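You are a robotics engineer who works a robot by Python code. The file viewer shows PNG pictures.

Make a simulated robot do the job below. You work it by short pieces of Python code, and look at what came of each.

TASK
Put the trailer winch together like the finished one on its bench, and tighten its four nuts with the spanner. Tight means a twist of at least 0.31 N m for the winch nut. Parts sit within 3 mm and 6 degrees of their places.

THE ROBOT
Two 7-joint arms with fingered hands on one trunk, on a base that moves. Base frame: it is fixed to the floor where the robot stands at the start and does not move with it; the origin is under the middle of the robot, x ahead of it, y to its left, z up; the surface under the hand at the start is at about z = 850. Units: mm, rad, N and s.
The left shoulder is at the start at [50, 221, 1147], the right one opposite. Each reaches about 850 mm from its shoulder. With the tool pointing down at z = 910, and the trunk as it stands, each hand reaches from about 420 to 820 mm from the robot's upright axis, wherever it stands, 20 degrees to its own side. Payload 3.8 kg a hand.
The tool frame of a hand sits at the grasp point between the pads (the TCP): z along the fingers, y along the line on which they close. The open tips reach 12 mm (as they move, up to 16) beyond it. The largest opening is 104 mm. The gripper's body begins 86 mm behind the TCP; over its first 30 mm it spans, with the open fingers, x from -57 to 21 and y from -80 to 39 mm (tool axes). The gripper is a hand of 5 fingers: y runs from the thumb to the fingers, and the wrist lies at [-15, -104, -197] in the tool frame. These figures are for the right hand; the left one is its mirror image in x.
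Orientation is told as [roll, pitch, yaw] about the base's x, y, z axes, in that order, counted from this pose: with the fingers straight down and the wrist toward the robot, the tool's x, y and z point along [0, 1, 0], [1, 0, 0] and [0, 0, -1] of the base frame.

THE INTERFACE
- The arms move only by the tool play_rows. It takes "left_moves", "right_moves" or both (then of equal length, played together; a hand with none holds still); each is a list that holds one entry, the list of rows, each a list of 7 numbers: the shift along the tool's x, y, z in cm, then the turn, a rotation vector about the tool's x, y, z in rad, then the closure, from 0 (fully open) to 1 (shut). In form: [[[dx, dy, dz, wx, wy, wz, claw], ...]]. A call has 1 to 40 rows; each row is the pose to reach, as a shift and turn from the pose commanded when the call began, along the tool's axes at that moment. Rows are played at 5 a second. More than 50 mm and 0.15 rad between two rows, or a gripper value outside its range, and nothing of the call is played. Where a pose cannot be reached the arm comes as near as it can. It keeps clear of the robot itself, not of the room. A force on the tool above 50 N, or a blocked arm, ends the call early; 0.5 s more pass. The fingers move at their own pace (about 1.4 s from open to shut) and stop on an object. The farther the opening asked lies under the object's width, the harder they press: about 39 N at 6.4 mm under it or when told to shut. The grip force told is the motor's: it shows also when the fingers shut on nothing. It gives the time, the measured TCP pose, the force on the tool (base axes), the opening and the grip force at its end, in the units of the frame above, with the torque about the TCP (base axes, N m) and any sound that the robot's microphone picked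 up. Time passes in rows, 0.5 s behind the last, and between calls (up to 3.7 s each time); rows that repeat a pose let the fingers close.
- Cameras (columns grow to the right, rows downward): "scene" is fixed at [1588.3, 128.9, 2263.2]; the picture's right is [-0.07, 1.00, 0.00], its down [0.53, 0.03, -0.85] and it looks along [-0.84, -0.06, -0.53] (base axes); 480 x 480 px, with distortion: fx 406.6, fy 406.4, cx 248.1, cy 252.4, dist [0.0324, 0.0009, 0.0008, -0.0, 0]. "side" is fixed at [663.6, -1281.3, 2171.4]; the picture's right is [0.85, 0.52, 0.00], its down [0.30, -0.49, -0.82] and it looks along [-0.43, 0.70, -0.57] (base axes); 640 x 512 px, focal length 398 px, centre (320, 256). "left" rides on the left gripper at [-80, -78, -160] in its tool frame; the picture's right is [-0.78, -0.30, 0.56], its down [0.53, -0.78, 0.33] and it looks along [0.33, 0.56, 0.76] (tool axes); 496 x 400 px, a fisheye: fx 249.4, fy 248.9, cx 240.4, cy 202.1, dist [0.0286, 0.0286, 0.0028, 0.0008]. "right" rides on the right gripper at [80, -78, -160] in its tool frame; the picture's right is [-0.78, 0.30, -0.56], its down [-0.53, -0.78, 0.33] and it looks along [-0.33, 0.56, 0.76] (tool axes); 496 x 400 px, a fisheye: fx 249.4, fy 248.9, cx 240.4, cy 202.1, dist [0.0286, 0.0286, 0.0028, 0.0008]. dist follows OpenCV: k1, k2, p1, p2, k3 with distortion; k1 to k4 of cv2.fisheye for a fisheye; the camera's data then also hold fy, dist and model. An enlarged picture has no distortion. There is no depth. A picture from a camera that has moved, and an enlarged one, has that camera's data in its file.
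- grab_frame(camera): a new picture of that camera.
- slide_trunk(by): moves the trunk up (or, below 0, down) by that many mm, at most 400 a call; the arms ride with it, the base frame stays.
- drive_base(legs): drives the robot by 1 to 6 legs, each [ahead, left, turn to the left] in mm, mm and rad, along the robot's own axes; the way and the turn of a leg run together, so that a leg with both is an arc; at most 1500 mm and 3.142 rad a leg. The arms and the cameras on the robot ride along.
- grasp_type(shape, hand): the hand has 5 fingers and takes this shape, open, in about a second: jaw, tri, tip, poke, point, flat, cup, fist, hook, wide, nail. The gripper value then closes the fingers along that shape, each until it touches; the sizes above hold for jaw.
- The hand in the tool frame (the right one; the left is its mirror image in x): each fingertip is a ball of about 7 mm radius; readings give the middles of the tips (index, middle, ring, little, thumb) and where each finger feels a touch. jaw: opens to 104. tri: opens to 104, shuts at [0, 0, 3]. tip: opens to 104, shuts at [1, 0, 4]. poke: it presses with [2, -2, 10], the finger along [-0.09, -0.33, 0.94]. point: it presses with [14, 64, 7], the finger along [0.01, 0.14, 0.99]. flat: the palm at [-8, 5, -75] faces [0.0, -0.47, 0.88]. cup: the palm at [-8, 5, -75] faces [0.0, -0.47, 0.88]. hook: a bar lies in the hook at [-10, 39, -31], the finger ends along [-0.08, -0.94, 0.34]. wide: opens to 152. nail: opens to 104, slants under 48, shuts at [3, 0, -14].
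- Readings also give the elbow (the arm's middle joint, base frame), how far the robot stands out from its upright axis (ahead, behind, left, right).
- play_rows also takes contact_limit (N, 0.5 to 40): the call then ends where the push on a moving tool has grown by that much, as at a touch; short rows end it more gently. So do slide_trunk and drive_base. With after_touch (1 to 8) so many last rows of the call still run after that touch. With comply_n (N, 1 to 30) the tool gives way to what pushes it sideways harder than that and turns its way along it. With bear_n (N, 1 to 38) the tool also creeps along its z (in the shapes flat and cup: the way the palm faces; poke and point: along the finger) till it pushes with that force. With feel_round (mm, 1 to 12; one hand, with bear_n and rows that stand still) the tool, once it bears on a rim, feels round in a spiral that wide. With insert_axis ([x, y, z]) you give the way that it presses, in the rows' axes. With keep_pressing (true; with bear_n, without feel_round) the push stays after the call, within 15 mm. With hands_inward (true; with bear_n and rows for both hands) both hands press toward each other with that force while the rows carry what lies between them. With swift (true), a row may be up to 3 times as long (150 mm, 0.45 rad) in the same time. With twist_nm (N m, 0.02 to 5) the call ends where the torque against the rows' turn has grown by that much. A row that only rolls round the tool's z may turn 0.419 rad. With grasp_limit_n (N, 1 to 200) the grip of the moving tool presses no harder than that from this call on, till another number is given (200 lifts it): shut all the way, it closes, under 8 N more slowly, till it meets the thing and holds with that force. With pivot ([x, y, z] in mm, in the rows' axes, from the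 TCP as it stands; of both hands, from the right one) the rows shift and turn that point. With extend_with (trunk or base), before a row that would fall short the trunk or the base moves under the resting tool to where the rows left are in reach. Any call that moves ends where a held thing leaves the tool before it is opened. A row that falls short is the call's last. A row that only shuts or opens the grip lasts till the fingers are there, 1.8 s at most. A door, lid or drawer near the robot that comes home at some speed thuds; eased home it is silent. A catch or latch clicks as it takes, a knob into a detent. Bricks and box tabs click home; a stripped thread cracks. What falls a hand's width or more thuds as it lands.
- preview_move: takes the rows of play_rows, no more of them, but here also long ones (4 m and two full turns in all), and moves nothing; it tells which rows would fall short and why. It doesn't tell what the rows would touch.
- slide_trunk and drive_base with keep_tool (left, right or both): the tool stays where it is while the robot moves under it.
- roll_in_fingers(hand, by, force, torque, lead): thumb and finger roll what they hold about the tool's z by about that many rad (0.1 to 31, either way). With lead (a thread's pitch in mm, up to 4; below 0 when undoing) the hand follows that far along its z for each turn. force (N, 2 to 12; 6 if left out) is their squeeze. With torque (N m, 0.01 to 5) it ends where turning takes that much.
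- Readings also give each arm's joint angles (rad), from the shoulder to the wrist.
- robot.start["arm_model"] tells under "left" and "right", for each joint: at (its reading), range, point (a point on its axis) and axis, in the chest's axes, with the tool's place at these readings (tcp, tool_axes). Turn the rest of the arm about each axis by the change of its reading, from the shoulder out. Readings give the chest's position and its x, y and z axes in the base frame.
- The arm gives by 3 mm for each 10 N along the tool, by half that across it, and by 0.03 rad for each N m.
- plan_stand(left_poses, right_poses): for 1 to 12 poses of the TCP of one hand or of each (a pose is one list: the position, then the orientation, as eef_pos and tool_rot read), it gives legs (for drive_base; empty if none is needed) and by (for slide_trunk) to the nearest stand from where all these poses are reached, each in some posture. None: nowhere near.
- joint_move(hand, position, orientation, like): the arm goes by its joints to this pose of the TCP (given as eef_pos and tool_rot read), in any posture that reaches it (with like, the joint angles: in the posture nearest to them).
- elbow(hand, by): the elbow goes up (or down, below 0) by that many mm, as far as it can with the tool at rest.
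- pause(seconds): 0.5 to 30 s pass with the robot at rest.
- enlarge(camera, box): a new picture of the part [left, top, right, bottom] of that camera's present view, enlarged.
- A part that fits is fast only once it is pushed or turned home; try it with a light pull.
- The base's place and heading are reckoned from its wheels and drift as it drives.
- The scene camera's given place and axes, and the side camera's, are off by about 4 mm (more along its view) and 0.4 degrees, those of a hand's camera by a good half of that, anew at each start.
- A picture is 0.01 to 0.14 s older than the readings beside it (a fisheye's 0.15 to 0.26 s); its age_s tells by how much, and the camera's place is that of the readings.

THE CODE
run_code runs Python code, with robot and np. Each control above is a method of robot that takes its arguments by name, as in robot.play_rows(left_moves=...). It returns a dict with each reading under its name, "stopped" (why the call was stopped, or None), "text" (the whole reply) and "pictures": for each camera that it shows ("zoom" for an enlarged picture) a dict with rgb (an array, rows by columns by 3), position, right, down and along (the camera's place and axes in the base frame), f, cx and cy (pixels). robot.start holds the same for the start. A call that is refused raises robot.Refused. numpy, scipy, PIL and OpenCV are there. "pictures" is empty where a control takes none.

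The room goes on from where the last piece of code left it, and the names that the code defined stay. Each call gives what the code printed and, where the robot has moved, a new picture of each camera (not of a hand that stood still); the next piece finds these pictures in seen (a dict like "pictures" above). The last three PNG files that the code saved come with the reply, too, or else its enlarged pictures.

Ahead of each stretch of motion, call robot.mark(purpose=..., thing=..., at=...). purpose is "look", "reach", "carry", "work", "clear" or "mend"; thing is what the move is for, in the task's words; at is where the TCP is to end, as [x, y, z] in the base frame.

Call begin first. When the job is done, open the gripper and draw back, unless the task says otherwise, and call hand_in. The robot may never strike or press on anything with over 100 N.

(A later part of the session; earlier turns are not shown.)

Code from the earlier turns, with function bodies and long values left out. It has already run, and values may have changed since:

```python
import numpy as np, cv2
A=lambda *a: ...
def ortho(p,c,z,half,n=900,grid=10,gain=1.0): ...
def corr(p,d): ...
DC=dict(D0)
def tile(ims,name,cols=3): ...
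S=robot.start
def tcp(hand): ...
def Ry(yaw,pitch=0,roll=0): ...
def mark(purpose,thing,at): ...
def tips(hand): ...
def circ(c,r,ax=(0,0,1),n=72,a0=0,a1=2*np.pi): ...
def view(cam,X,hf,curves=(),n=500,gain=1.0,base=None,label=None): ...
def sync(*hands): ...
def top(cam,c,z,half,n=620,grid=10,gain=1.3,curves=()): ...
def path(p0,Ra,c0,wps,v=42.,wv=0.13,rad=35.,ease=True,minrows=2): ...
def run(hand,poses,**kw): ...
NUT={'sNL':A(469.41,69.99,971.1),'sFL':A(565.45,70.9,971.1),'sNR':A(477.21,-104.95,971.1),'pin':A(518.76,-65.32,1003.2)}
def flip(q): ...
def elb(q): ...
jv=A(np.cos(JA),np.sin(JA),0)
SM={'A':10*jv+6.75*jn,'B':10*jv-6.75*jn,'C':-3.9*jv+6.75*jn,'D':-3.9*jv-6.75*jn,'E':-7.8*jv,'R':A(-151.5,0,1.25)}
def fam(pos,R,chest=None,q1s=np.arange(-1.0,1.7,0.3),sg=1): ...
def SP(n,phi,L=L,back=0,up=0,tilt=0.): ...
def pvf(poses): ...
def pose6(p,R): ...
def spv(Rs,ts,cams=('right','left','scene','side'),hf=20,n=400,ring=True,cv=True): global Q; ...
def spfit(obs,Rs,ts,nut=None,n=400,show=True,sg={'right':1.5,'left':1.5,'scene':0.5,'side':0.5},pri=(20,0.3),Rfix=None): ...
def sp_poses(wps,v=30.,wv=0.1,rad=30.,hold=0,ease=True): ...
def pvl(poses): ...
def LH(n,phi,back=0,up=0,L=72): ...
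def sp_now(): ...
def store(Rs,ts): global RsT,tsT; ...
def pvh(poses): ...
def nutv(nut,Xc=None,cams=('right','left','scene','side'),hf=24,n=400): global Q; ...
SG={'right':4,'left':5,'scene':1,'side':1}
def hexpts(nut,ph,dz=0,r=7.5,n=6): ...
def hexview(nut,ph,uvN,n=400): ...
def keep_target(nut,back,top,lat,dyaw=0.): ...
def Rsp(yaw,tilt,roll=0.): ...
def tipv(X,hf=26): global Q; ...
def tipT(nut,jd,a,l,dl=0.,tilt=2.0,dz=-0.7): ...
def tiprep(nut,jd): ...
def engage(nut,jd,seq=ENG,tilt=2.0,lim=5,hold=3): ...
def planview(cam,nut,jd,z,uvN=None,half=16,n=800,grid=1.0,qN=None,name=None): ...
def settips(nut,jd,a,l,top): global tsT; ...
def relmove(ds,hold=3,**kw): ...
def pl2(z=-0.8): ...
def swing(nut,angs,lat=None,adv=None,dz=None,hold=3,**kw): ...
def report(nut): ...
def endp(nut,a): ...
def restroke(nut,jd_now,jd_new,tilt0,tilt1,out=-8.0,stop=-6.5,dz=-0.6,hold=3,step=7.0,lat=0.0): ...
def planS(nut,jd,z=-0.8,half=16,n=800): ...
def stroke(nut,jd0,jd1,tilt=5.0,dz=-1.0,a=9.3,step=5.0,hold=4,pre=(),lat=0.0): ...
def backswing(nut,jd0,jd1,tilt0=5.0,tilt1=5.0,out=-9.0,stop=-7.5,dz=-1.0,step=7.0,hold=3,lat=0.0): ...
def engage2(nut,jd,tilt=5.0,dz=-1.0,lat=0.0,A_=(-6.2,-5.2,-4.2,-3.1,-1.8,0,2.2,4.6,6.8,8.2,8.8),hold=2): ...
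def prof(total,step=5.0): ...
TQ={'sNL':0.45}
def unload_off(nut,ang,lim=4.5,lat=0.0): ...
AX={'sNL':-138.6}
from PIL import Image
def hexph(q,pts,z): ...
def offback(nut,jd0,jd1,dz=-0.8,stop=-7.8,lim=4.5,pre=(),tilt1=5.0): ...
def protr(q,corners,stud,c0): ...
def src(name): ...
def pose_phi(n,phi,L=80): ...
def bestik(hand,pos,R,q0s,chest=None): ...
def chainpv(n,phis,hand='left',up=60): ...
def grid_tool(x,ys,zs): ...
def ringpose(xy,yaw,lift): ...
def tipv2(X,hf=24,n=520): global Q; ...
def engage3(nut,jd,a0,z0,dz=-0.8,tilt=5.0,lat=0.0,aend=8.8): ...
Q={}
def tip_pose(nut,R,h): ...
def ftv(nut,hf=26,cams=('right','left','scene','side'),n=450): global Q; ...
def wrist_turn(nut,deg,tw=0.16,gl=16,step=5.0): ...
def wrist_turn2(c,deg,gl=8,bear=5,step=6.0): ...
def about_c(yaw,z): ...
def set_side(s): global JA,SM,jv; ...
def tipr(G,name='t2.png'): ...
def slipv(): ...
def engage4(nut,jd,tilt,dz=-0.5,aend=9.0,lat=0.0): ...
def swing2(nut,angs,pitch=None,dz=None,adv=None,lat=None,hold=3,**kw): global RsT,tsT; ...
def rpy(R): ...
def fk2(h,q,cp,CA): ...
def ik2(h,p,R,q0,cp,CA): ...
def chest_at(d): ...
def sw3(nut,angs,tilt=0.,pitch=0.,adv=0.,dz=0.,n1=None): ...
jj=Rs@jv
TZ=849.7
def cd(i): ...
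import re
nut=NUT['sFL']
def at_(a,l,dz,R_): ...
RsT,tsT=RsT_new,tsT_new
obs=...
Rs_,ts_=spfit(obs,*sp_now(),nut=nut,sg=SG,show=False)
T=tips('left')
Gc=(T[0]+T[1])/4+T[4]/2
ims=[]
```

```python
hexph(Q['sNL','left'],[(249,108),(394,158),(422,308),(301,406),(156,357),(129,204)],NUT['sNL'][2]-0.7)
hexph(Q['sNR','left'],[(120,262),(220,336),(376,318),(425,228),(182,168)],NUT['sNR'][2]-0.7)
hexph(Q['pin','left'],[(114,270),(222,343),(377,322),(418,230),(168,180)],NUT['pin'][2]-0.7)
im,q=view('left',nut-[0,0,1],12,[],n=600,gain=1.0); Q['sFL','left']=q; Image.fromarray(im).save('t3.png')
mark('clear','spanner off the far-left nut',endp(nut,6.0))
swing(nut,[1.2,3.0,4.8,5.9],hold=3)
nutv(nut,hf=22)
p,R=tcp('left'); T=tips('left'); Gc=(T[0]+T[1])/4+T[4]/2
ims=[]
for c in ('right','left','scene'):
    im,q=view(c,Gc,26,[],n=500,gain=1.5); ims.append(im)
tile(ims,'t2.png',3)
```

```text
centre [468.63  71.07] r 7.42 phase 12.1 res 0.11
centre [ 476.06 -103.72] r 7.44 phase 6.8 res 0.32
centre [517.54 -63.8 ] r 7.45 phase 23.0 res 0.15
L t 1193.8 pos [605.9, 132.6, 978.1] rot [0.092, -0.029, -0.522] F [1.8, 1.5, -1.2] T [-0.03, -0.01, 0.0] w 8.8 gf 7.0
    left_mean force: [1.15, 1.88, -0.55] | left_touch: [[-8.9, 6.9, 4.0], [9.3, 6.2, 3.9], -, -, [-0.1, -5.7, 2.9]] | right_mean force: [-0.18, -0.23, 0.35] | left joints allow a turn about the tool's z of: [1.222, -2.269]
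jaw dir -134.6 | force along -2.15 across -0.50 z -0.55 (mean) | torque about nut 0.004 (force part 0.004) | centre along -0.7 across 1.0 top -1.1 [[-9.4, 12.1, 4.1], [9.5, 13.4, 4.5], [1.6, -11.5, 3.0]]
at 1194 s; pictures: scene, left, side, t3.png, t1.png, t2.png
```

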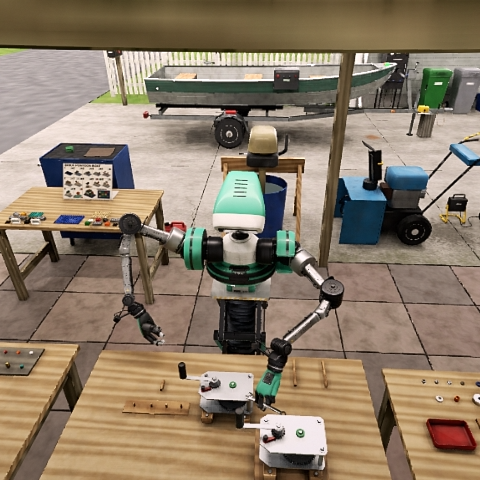

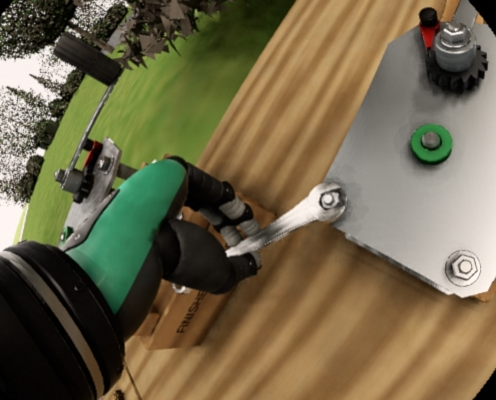

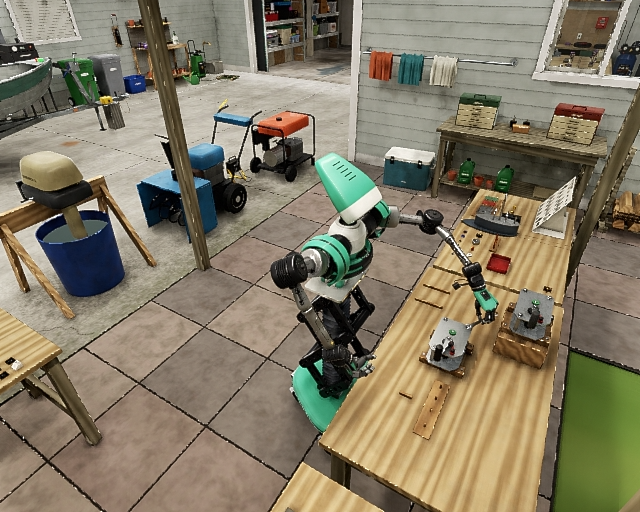

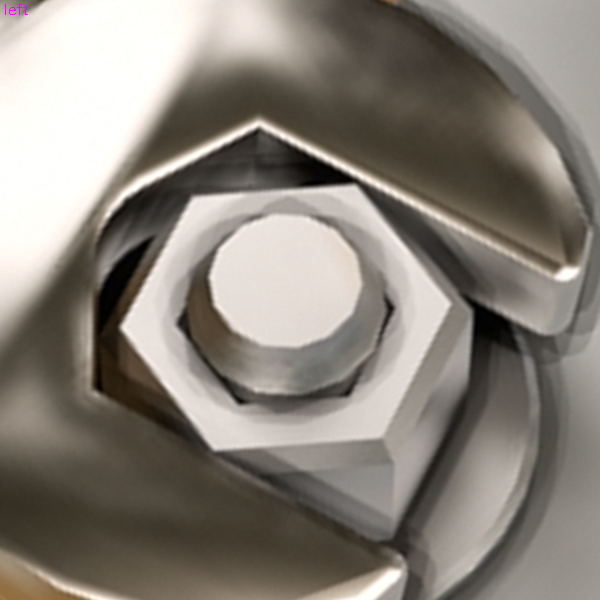

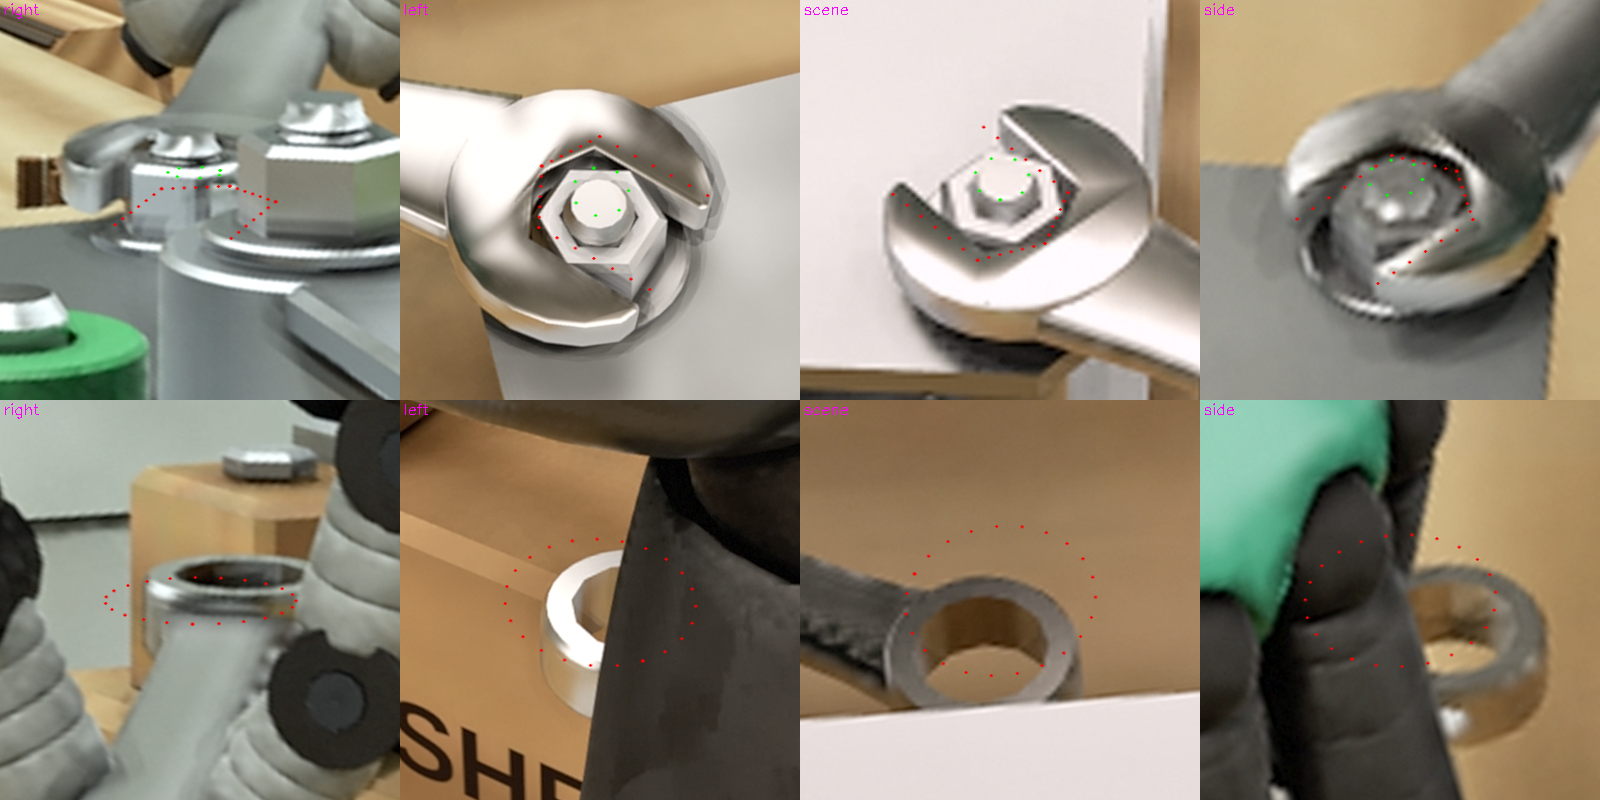

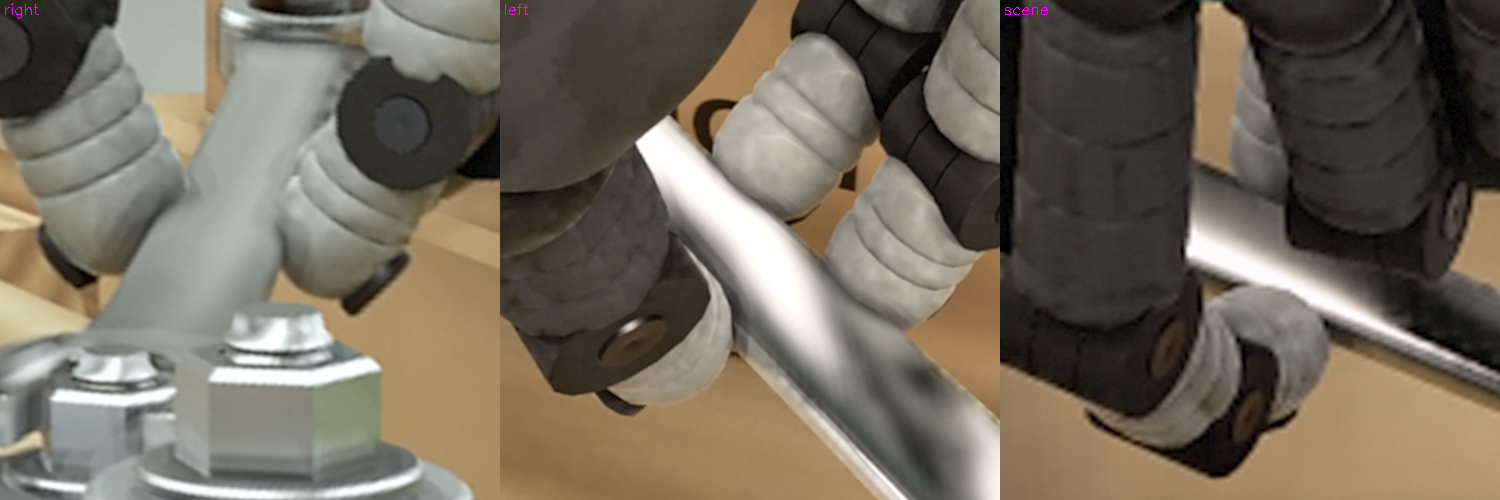

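```python
obs={'right':{'N':(190,139),'R':(238,578)},
'left':{'A':(706,206),'C':(594,150),'E':(533,185),'D':(531,238),'B':(635,302),'N':(598,204),'R':(641,611)},
'scene':{'B':(1003,111),'D':(1080,186),'E':(1050,243),'C':(978,262),'A':(897,183),'N':(1004,181),'R':(982,646)},
'side':{'A':(1378,263),'C':(1477,226),'E':(1467,175),'D':(1404,150),'R':(1453,628)}}
Rs_,ts_=spfit(obs,*sp_now(),nut=nut,sg=SG,show=False); store(Rs_,ts_)
phF=hexph(Q['sFL','left'],[(190,195),(358,183),(452,305),(384,437),(216,451),(119,327)],nut[2])
jj=Rs_@jv; jj[2]=0; jj/=np.linalg.norm(jj)
mark('clear','spanner off the far-left nut',tcp('left')[0]-19*jj)
swing(nut,[0]*10,adv=[-0.8,-2.0,-3.6,-5.6,-8,-11,-14,-16.6,-18.4,-19],dz=[0,0,0.2,0.4,0.7,1.0,1.4,1.8,2.2,2.5],contact_limit=5,hold=1)
nutv(nut,hf=26)
```

```text
jaw at [566.16  71.32 971.1 ] jaw dir,tilt(down+),roll [-136.72    3.36   -5.11] shank [-121.73    4.57   -4.07] sd deg [0.67 1.07 0.18]
 res [0.3 1.2 5.4 0.8 7.1 1.5 3.6 0.2 1.1 4.2 2.1 1.8 3.2 2.3 0.5 0.7 8.6 2.1 1.9 1.5 0.8] view shifts [-0.5 -3.6 -0.3  1.4  0.2  0.3  1.2  1.1]
 along -0.81 across 0.18 top above nut top 0.00
in hand: jaw [-73.32  -3.7   -0.32] ZYX [-1.89 -0.72 -5.53] pinch in spanner [-69.56   1.99  -2.82]
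Traceback (most recent call last):
  File "code499", line 6, in <module>
    phF=hexph(Q['sFL','left'],[(190,195),(358,183),(452,305),(384,437),(216,451),(119,327)],nut[2])
              ~^^^^^^^^^^^^^^
KeyError: ('sFL', 'left')
at 1194 s; pictures: none, as the robot has not moved
```

```python
phF=hexph(Q['head','left'],[(167,171),(238,169),(267,213),(236,263),(164,264),(139,217)],nut[2])
jj=Rs_@jv; jj[2]=0; jj/=np.linalg.norm(jj)
mark('clear','spanner off the far-left nut',tcp('left')[0]-19*jj)
swing(nut,[0]*10,adv=[-0.8,-2.0,-3.6,-5.6,-8,-11,-14,-16.6,-18.4,-19],dz=[0,0,0.2,0.4,0.7,1.0,1.4,1.8,2.2,2.5],contact_limit=5,hold=1)
nutv(nut,hf=26)
```

```text
centre [563.81  71.17] r 6.93 phase 15.4 res 0.62
L t 1196.2 pos [619.1, 145.2, 980.8] rot [0.093, -0.026, -0.517] F [0.5, -1.1, -1.1] T [0.0, -0.03, 0.01] w 8.9 gf 7.4
    left_touch: [[-9.3, 7.9, 4.4], [9.0, 6.6, 4.0], -, -, [-0.6, -6.0, 3.1]] | left joints allow a turn about the tool's z of: [1.047, -2.094]
jaw dir -136.3 | force along 0.40 across 1.14 z -1.10 (single) | torque about nut -0.086 (force part -0.096) | centre along -19.1 across 1.5 top 3.0 [[-9.4, 12.1, 4.1], [9.5, 13.4, 4.5], [0.0, -12.2, 3.2]]
at 1196 s; pictures: scene, left, side, t1.png
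```

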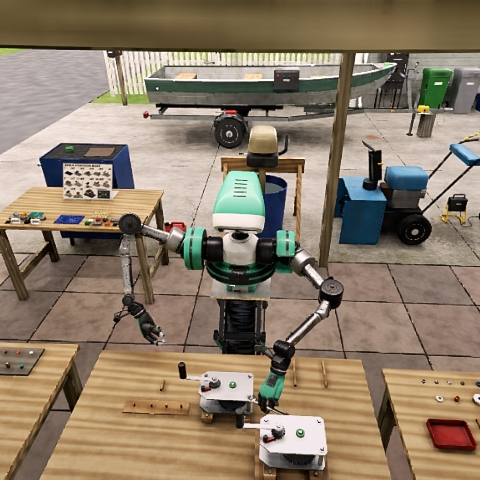

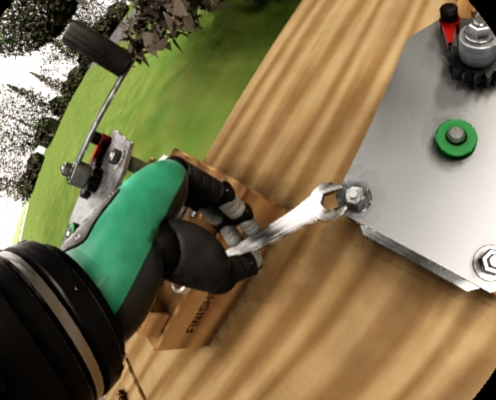

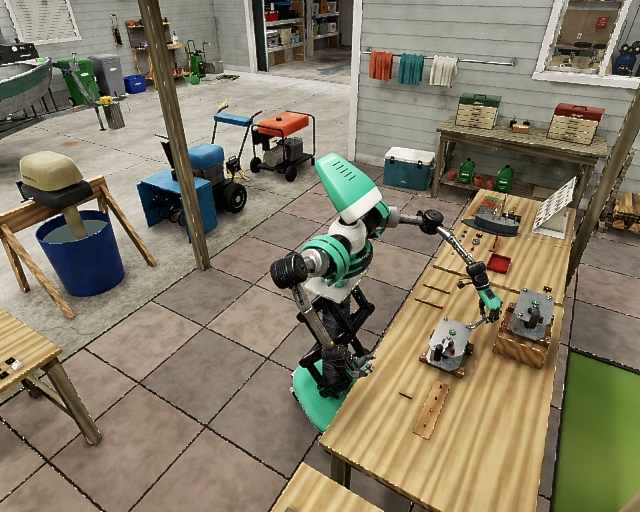

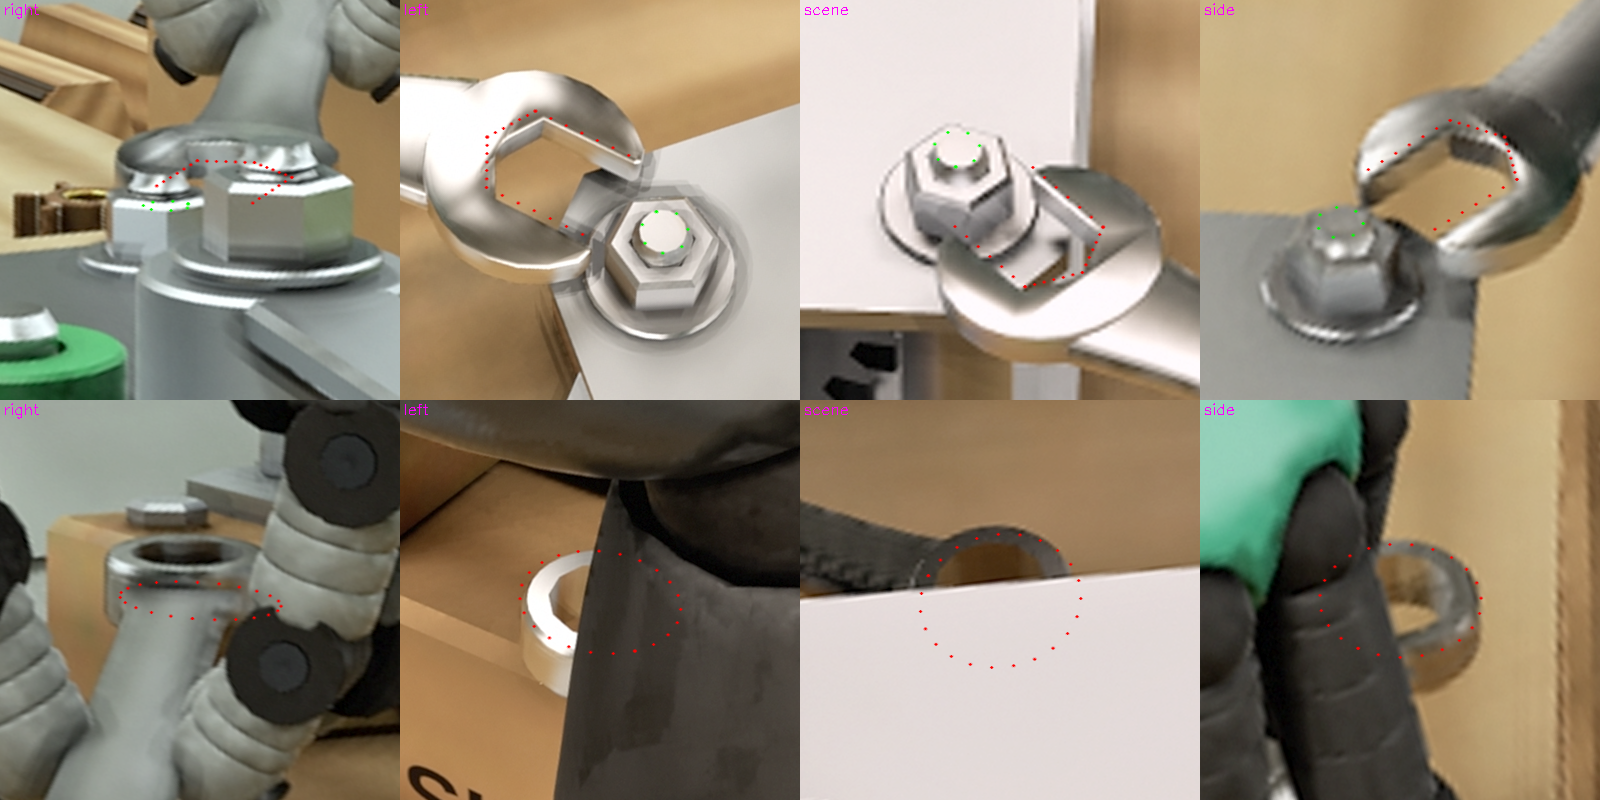

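```python
P00=robot.start['pictures']; print(list(P00))
ims=[]
for c in ('scene','side'):
    p_=corr(P00[c],DC[c]); im=ortho(p_,(520,0),TZ+4,480,900,100,1.2); ims.append(im)
tile(ims,'t1.png',2)
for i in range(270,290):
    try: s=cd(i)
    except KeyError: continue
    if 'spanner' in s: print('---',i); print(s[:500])
```

```text
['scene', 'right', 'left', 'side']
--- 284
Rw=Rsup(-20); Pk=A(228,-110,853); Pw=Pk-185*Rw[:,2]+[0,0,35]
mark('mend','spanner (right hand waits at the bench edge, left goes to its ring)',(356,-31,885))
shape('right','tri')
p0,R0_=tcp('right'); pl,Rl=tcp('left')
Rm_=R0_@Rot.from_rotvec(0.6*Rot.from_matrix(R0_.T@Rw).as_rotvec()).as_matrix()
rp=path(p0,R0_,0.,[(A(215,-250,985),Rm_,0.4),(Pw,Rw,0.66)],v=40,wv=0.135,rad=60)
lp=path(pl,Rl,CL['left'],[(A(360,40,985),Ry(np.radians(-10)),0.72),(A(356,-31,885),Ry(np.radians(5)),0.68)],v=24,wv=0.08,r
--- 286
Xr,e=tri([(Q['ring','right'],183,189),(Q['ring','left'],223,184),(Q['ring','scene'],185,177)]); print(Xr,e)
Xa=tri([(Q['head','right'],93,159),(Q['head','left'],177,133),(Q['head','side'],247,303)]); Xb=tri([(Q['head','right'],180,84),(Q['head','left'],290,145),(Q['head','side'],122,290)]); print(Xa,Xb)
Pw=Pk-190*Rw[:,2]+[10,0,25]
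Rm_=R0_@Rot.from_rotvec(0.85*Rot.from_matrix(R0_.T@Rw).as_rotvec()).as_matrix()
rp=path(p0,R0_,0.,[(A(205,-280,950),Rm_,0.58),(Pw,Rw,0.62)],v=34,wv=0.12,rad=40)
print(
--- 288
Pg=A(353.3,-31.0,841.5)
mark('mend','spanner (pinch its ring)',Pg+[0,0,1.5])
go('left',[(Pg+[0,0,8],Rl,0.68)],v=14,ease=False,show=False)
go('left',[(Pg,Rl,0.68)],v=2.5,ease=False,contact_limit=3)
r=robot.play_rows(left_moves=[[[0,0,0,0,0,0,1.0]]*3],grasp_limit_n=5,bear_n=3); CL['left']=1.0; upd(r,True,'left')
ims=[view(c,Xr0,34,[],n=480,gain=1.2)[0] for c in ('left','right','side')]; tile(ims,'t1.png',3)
at 1196 s; pictures: t1.png
```

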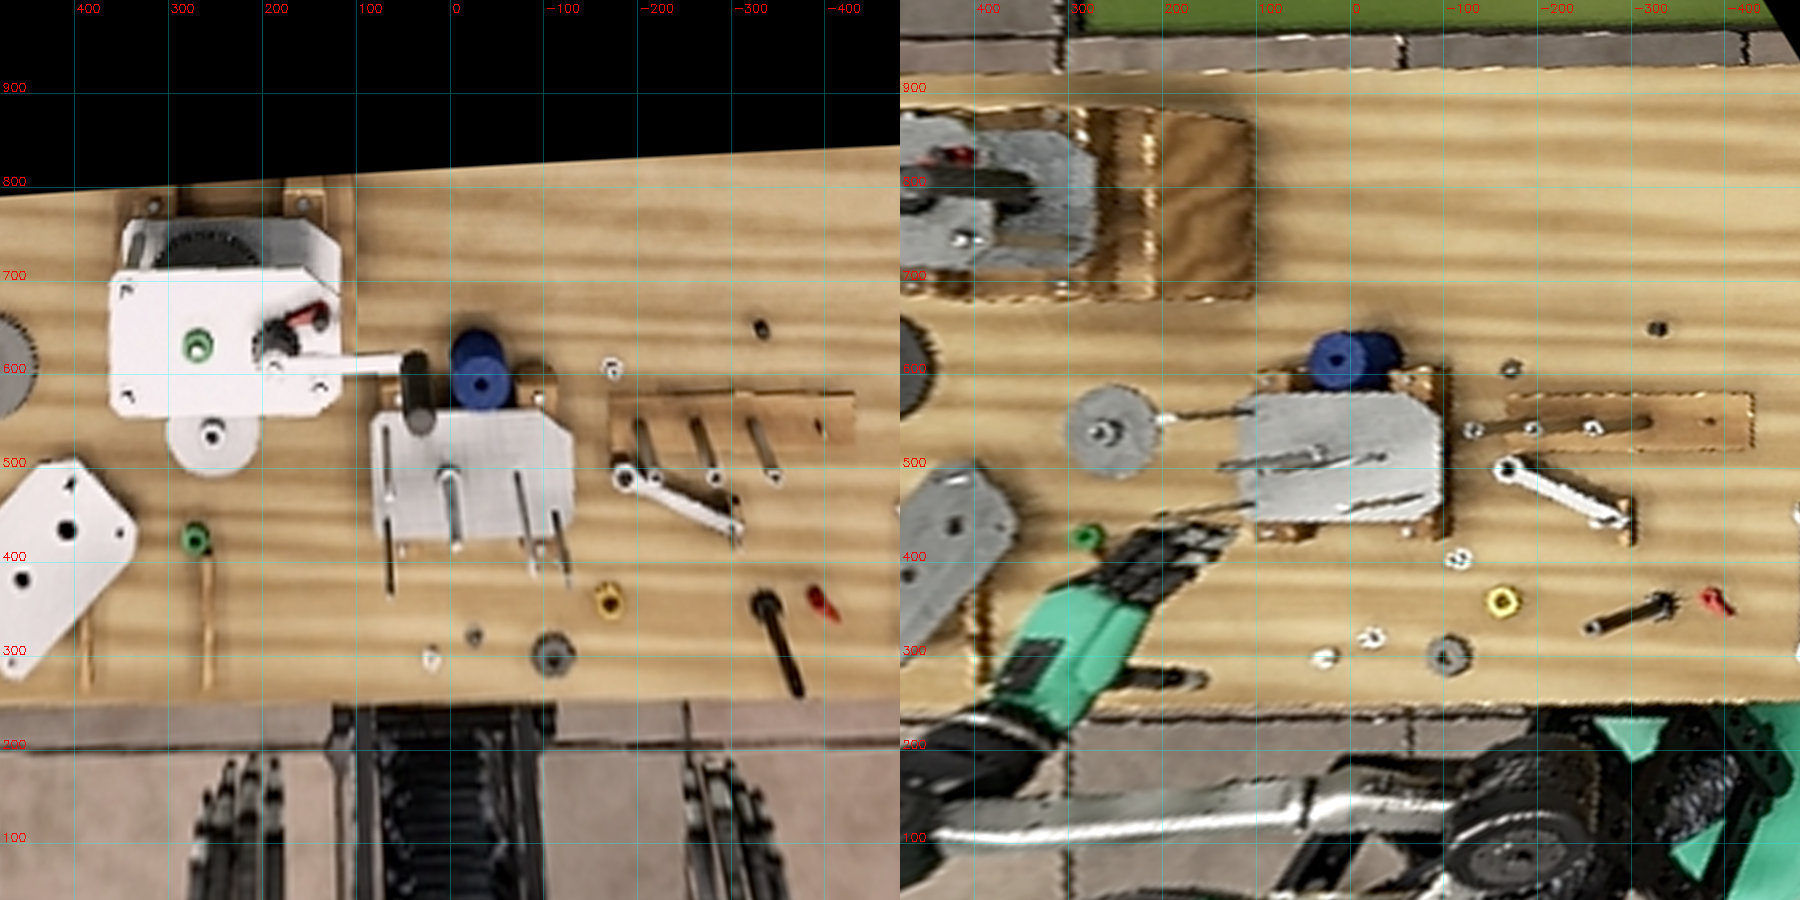

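```python
ims=[]
for c in ('scene','side'):
    p_=corr(P00[c],DC[c]); im=ortho(p_,(520,0),TZ+4,850,900,100,1.2); ims.append(im[200:700])
tile(ims,'t1.png',1)
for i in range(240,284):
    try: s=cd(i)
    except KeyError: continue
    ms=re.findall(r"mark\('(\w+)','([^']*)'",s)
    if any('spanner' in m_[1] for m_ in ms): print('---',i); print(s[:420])
```

```text
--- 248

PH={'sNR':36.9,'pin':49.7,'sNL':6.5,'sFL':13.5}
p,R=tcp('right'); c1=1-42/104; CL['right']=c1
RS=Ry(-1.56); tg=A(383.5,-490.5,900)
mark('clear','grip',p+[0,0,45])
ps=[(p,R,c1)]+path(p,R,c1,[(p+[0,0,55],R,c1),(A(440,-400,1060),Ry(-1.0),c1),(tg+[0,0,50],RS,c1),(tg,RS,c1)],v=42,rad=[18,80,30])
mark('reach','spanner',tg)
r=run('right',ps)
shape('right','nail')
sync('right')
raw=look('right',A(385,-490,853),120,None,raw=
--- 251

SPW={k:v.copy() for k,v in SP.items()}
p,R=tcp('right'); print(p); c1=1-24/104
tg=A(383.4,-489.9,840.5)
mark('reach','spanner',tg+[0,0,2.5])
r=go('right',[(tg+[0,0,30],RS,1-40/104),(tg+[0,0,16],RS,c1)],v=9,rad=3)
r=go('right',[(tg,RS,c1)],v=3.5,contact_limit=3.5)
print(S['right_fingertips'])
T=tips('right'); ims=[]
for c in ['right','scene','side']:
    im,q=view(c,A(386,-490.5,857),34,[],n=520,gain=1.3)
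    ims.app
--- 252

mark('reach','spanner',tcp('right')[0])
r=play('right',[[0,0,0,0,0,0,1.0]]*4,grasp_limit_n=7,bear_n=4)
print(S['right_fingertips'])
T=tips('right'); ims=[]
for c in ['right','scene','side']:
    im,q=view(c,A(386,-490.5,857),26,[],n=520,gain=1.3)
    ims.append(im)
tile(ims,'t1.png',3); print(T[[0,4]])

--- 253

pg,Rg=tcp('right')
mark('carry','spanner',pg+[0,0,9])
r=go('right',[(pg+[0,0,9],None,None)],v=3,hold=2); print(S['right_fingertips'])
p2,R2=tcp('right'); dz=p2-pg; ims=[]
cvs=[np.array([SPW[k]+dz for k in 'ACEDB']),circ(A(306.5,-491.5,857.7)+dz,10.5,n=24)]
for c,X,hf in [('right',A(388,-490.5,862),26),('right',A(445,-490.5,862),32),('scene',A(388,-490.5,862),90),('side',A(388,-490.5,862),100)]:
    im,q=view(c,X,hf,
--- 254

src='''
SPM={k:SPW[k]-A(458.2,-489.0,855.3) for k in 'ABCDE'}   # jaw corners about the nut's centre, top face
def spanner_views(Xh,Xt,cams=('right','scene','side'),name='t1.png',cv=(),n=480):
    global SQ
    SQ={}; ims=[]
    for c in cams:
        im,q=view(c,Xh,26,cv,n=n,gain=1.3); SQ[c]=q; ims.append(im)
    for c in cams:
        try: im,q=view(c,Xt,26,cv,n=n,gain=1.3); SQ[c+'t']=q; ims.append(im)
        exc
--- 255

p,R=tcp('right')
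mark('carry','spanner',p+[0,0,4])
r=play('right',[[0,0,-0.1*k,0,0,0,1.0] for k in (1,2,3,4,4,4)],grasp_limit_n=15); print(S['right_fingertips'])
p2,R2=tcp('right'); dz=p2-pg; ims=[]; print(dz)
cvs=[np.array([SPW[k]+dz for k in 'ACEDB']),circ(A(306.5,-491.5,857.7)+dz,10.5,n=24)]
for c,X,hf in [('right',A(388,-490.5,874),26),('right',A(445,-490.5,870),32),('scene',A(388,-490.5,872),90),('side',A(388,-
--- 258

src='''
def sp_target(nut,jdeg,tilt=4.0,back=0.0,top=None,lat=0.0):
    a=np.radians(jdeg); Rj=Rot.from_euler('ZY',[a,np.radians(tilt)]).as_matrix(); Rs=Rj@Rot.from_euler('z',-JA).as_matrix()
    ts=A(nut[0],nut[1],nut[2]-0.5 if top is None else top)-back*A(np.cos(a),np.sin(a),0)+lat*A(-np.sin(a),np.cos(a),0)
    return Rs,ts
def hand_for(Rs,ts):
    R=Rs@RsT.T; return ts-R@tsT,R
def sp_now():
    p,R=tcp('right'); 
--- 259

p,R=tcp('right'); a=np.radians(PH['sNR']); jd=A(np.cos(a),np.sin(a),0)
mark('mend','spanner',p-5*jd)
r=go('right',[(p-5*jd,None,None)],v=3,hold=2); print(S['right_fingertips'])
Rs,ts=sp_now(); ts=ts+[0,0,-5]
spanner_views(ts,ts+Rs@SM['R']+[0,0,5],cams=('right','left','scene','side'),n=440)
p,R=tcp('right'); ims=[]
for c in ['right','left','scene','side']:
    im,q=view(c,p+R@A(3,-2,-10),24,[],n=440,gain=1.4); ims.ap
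at 1196 s; pictures: t1.png
```

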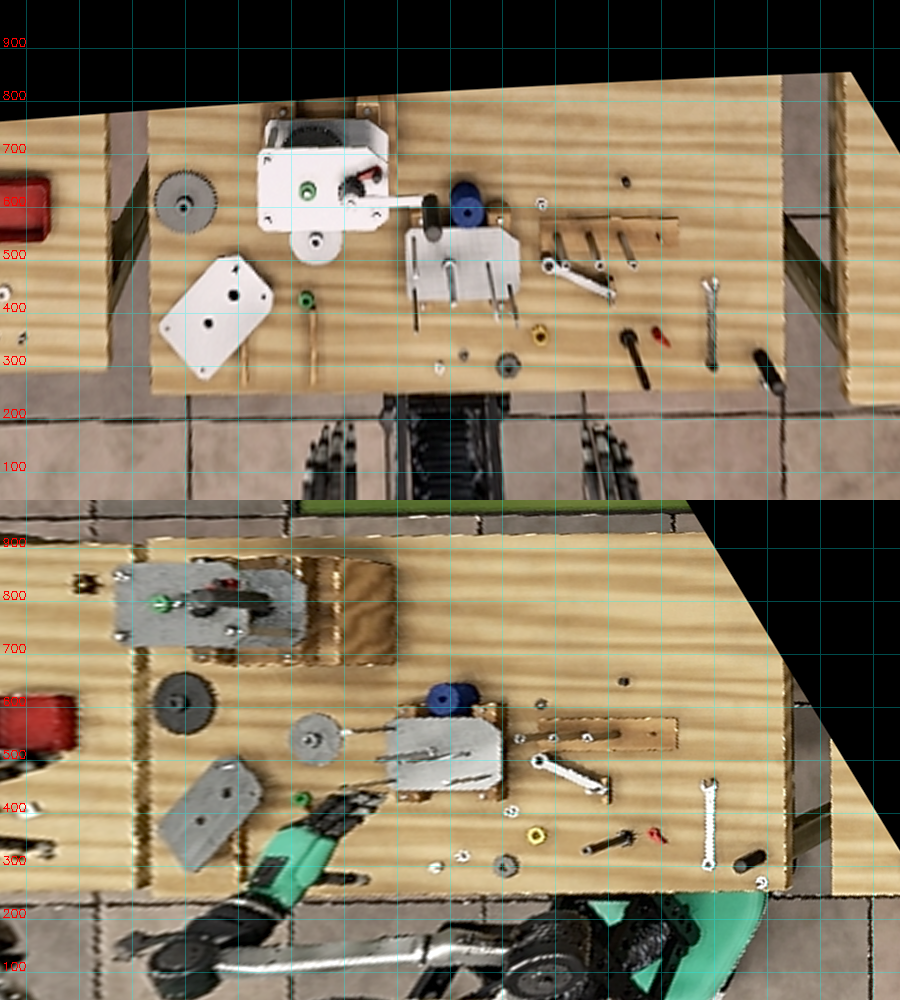

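```python
pl,Rl=tcp('left'); Rd=Ry(np.radians(-8),0,0.02); Pd=A(548,228,862.0)
wps=[(pl+[-4,26,5],Rl,1.0),(A(570,212,965),Ry(np.radians(-16),0,0.06),1.0),(Pd+[0,0,45],Rd,1.0),(Pd+[0,0,9],Rd,1.0)]
pp=path(pl,Rl,1.0,wps,v=17,wv=0.05,rad=(12,30,20))
print(np.array([np.r_[q_[0],q_[0]+q_[1]@tsT,q_[0]+q_[1]@(tsT+RsT@SM['R'])] for q_ in pp]).round(0))
mark('carry','spanner (lay it on the bench)',Pd)
run('left',pp)
if not S['stopped']:
    run('left',[(Pd+[0,0,z],Rd,1.0) for z in (6.5,4,2,0.5,-0.8)],contact_limit=2.0)
print(S['left_fingertips']); sync('left'); Rs,ts=sp_now(); spv(Rs,ts,hf=30)
```

```text
[[618. 151. 982. 579.  89. 975. 658. 218. 989.]
 [616. 164. 984. 577. 102. 978. 656. 231. 991.]
 [608. 177. 982. 571. 114. 976. 645. 246. 989.]
 [599. 186. 978. 565. 121. 973. 633. 256. 984.]
 [590. 194. 974. 559. 127. 969. 620. 266. 979.]
 [581. 202. 968. 553. 134. 964. 608. 275. 973.]
 [572. 209. 960. 548. 140. 956. 596. 284. 964.]
 [564. 216. 948. 543. 146. 945. 584. 292. 951.]
 [558. 221. 933. 540. 150. 931. 575. 297. 936.]
 [553. 225. 918. 537. 153. 917. 567. 301. 920.]
 [549. 227. 903. 535. 155. 901. 562. 304. 904.]
 [548. 228. 886. 534. 156. 885. 560. 305. 887.]
 [548. 228. 875. 534. 156. 874. 560. 305. 877.]
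 [548. 228. 871. 534. 156. 870. 560. 305. 872.]]
L t 1199.5 pos [546.8, 229.1, 872.4] rot [0.019, -0.001, -0.147] F [0.3, 0.0, -1.1] T [-0.02, -0.03, -0.02] w 8.9 gf 7.7
    left_touch: [[-8.9, 7.3, 3.7], [9.3, 7.0, 4.4], -, -, [0.1, -6.1, 3.0]] | left joints allow a turn about the tool's z of: [0.349, -2.269]
L t 1201.1 pos [550.2, 228.1, 862.2] rot [0.02, -0.001, -0.141] F [0.8, 0.5, -0.2] T [0.02, -0.01, 0.02] w 8.1 gf 7.6
STOPPED: stopped in row 5 (left hand): the force on the tool changed by as much as was asked; the commanded pose now lies on the row's line, as far along as the tool got
    left_touch: [[-8.3, 6.4, 4.6], [8.5, 7.2, 3.9], -, -, [-0.7, -6.8, 4.3]] | left joints allow a turn about the tool's z of: [0.349, -2.269] | stopped in row 5 (left hand): the force on the tool changed by as much as was asked; the commanded pose now lies on the row's line, as far along as the tool got
[[-8.0, 11.7, 4.5], [9.5, 13.4, 4.5], [24.9, -3.6, -64.5], [38.1, -5.4, -71.0], [0.0, -12.2, 3.2]]
at 1201 s; pictures: scene, left, side, t1.png
```

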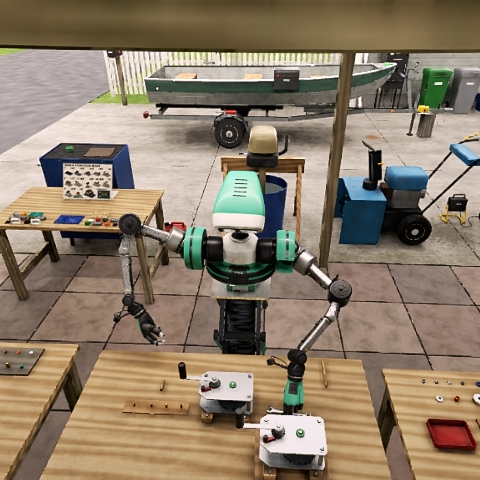

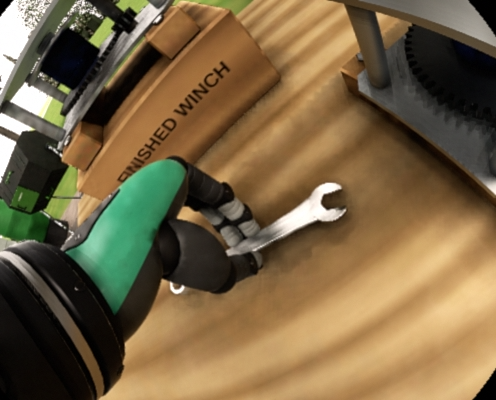

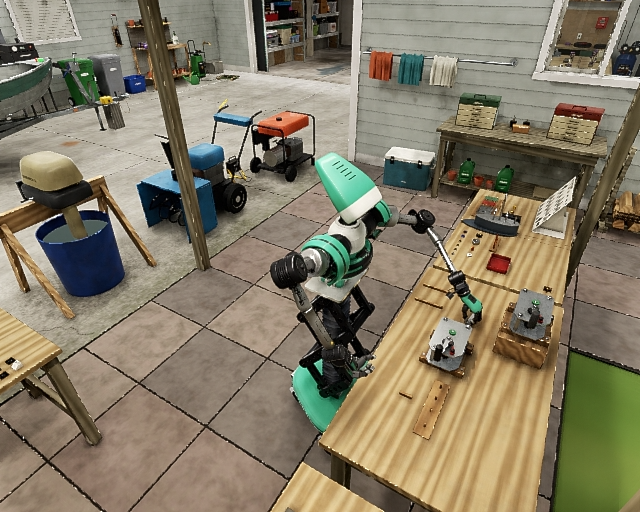

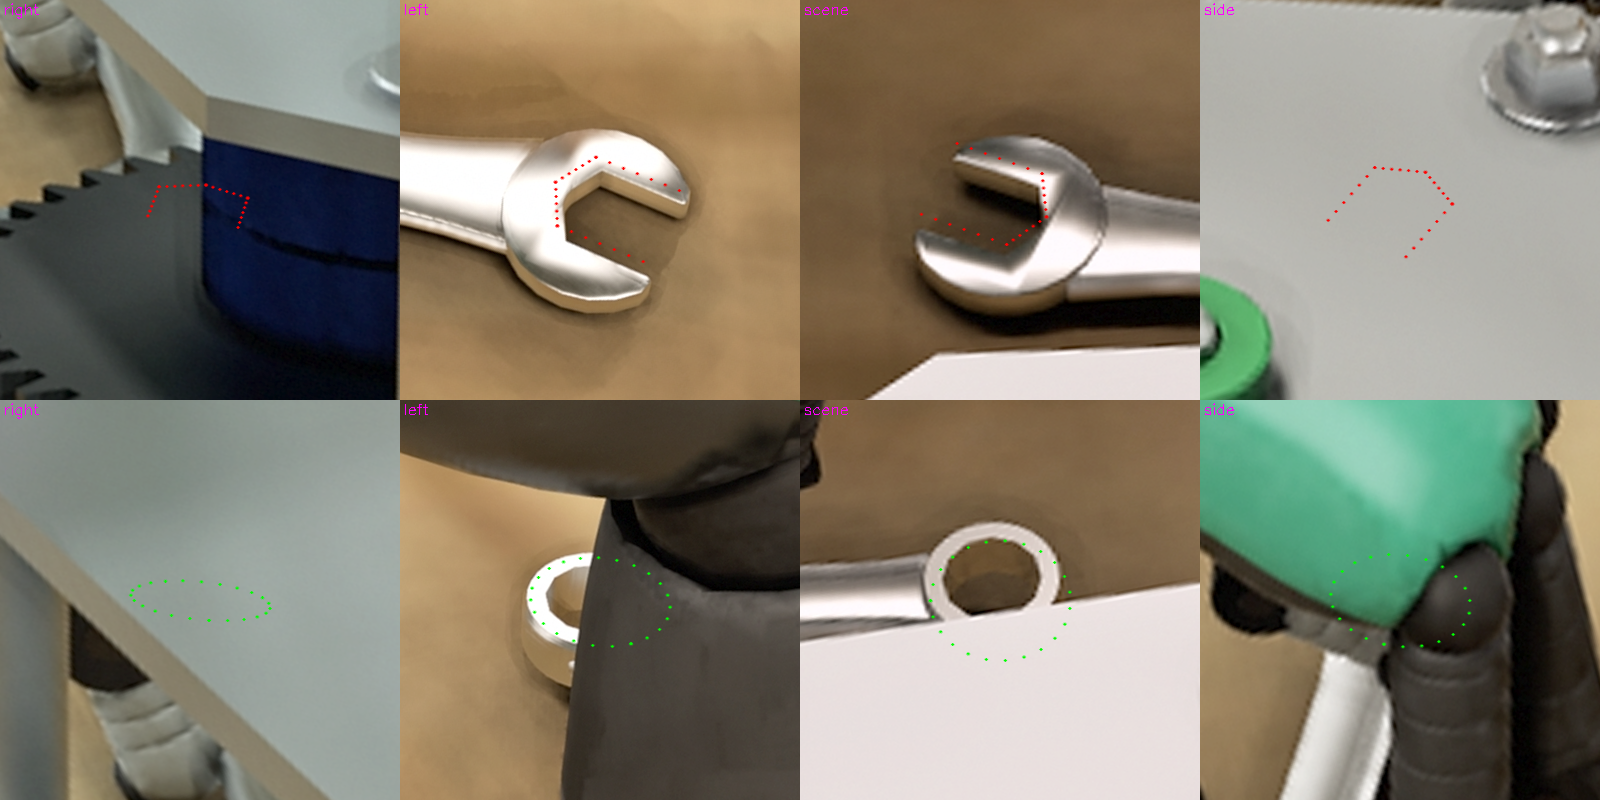

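```python
pl,Rl=tcp('left'); Pb=A(410,235,1050); Rb=Ry(np.radians(-35))
mark('clear','spanner',Pb)
ps=[(pl+[0,0,0.3],Rl,0.86),(pl+[0,0,0.6],Rl,0.78),(pl+[0,0,1.2],Rl,0.68)]
ps+=path(pl+[0,0,1.2],Rl,0.68,[(pl+[0,0,50],Rl,0.5),(Pb,Rb,0.0)],v=30,wv=0.1,rad=25)
run('left',ps+[ps[-1]],grasp_limit_n=200); sync('left')
ims=[]
for c in ('scene','side','left'):
    try: ims.append(top(c,(520,-125),990,95,n=620))
    except Exception as ex: print(c,ex)
tile(ims,'t1.png',3)
ims=[]
for c in ('scene','side'):
    ims.append(top(c,(777.6,117.8),1089.3,95,n=620))
ims.append(top('left',(548,228),855,110,n=620))
tile(ims,'t2.png',3)
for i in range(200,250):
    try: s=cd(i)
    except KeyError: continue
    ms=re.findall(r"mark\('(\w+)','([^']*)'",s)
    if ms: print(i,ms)
```

```text
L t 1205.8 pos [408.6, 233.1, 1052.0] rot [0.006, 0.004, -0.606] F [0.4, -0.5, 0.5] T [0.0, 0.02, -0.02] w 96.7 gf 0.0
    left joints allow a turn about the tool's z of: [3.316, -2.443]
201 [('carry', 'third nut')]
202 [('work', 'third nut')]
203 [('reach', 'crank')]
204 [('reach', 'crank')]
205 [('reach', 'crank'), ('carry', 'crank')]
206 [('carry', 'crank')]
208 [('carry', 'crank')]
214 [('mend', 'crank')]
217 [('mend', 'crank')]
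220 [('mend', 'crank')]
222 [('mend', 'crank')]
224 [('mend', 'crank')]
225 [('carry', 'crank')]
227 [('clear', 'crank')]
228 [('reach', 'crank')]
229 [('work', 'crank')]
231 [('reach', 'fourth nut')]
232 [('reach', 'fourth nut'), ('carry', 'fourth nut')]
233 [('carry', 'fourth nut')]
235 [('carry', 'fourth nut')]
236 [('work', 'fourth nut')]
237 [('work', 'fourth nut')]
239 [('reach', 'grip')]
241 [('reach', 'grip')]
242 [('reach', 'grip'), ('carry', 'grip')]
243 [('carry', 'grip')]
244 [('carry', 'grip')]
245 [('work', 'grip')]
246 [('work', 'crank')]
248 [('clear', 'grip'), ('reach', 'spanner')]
at 1208 s; pictures: scene, left, side, t1.png, t2.png
```

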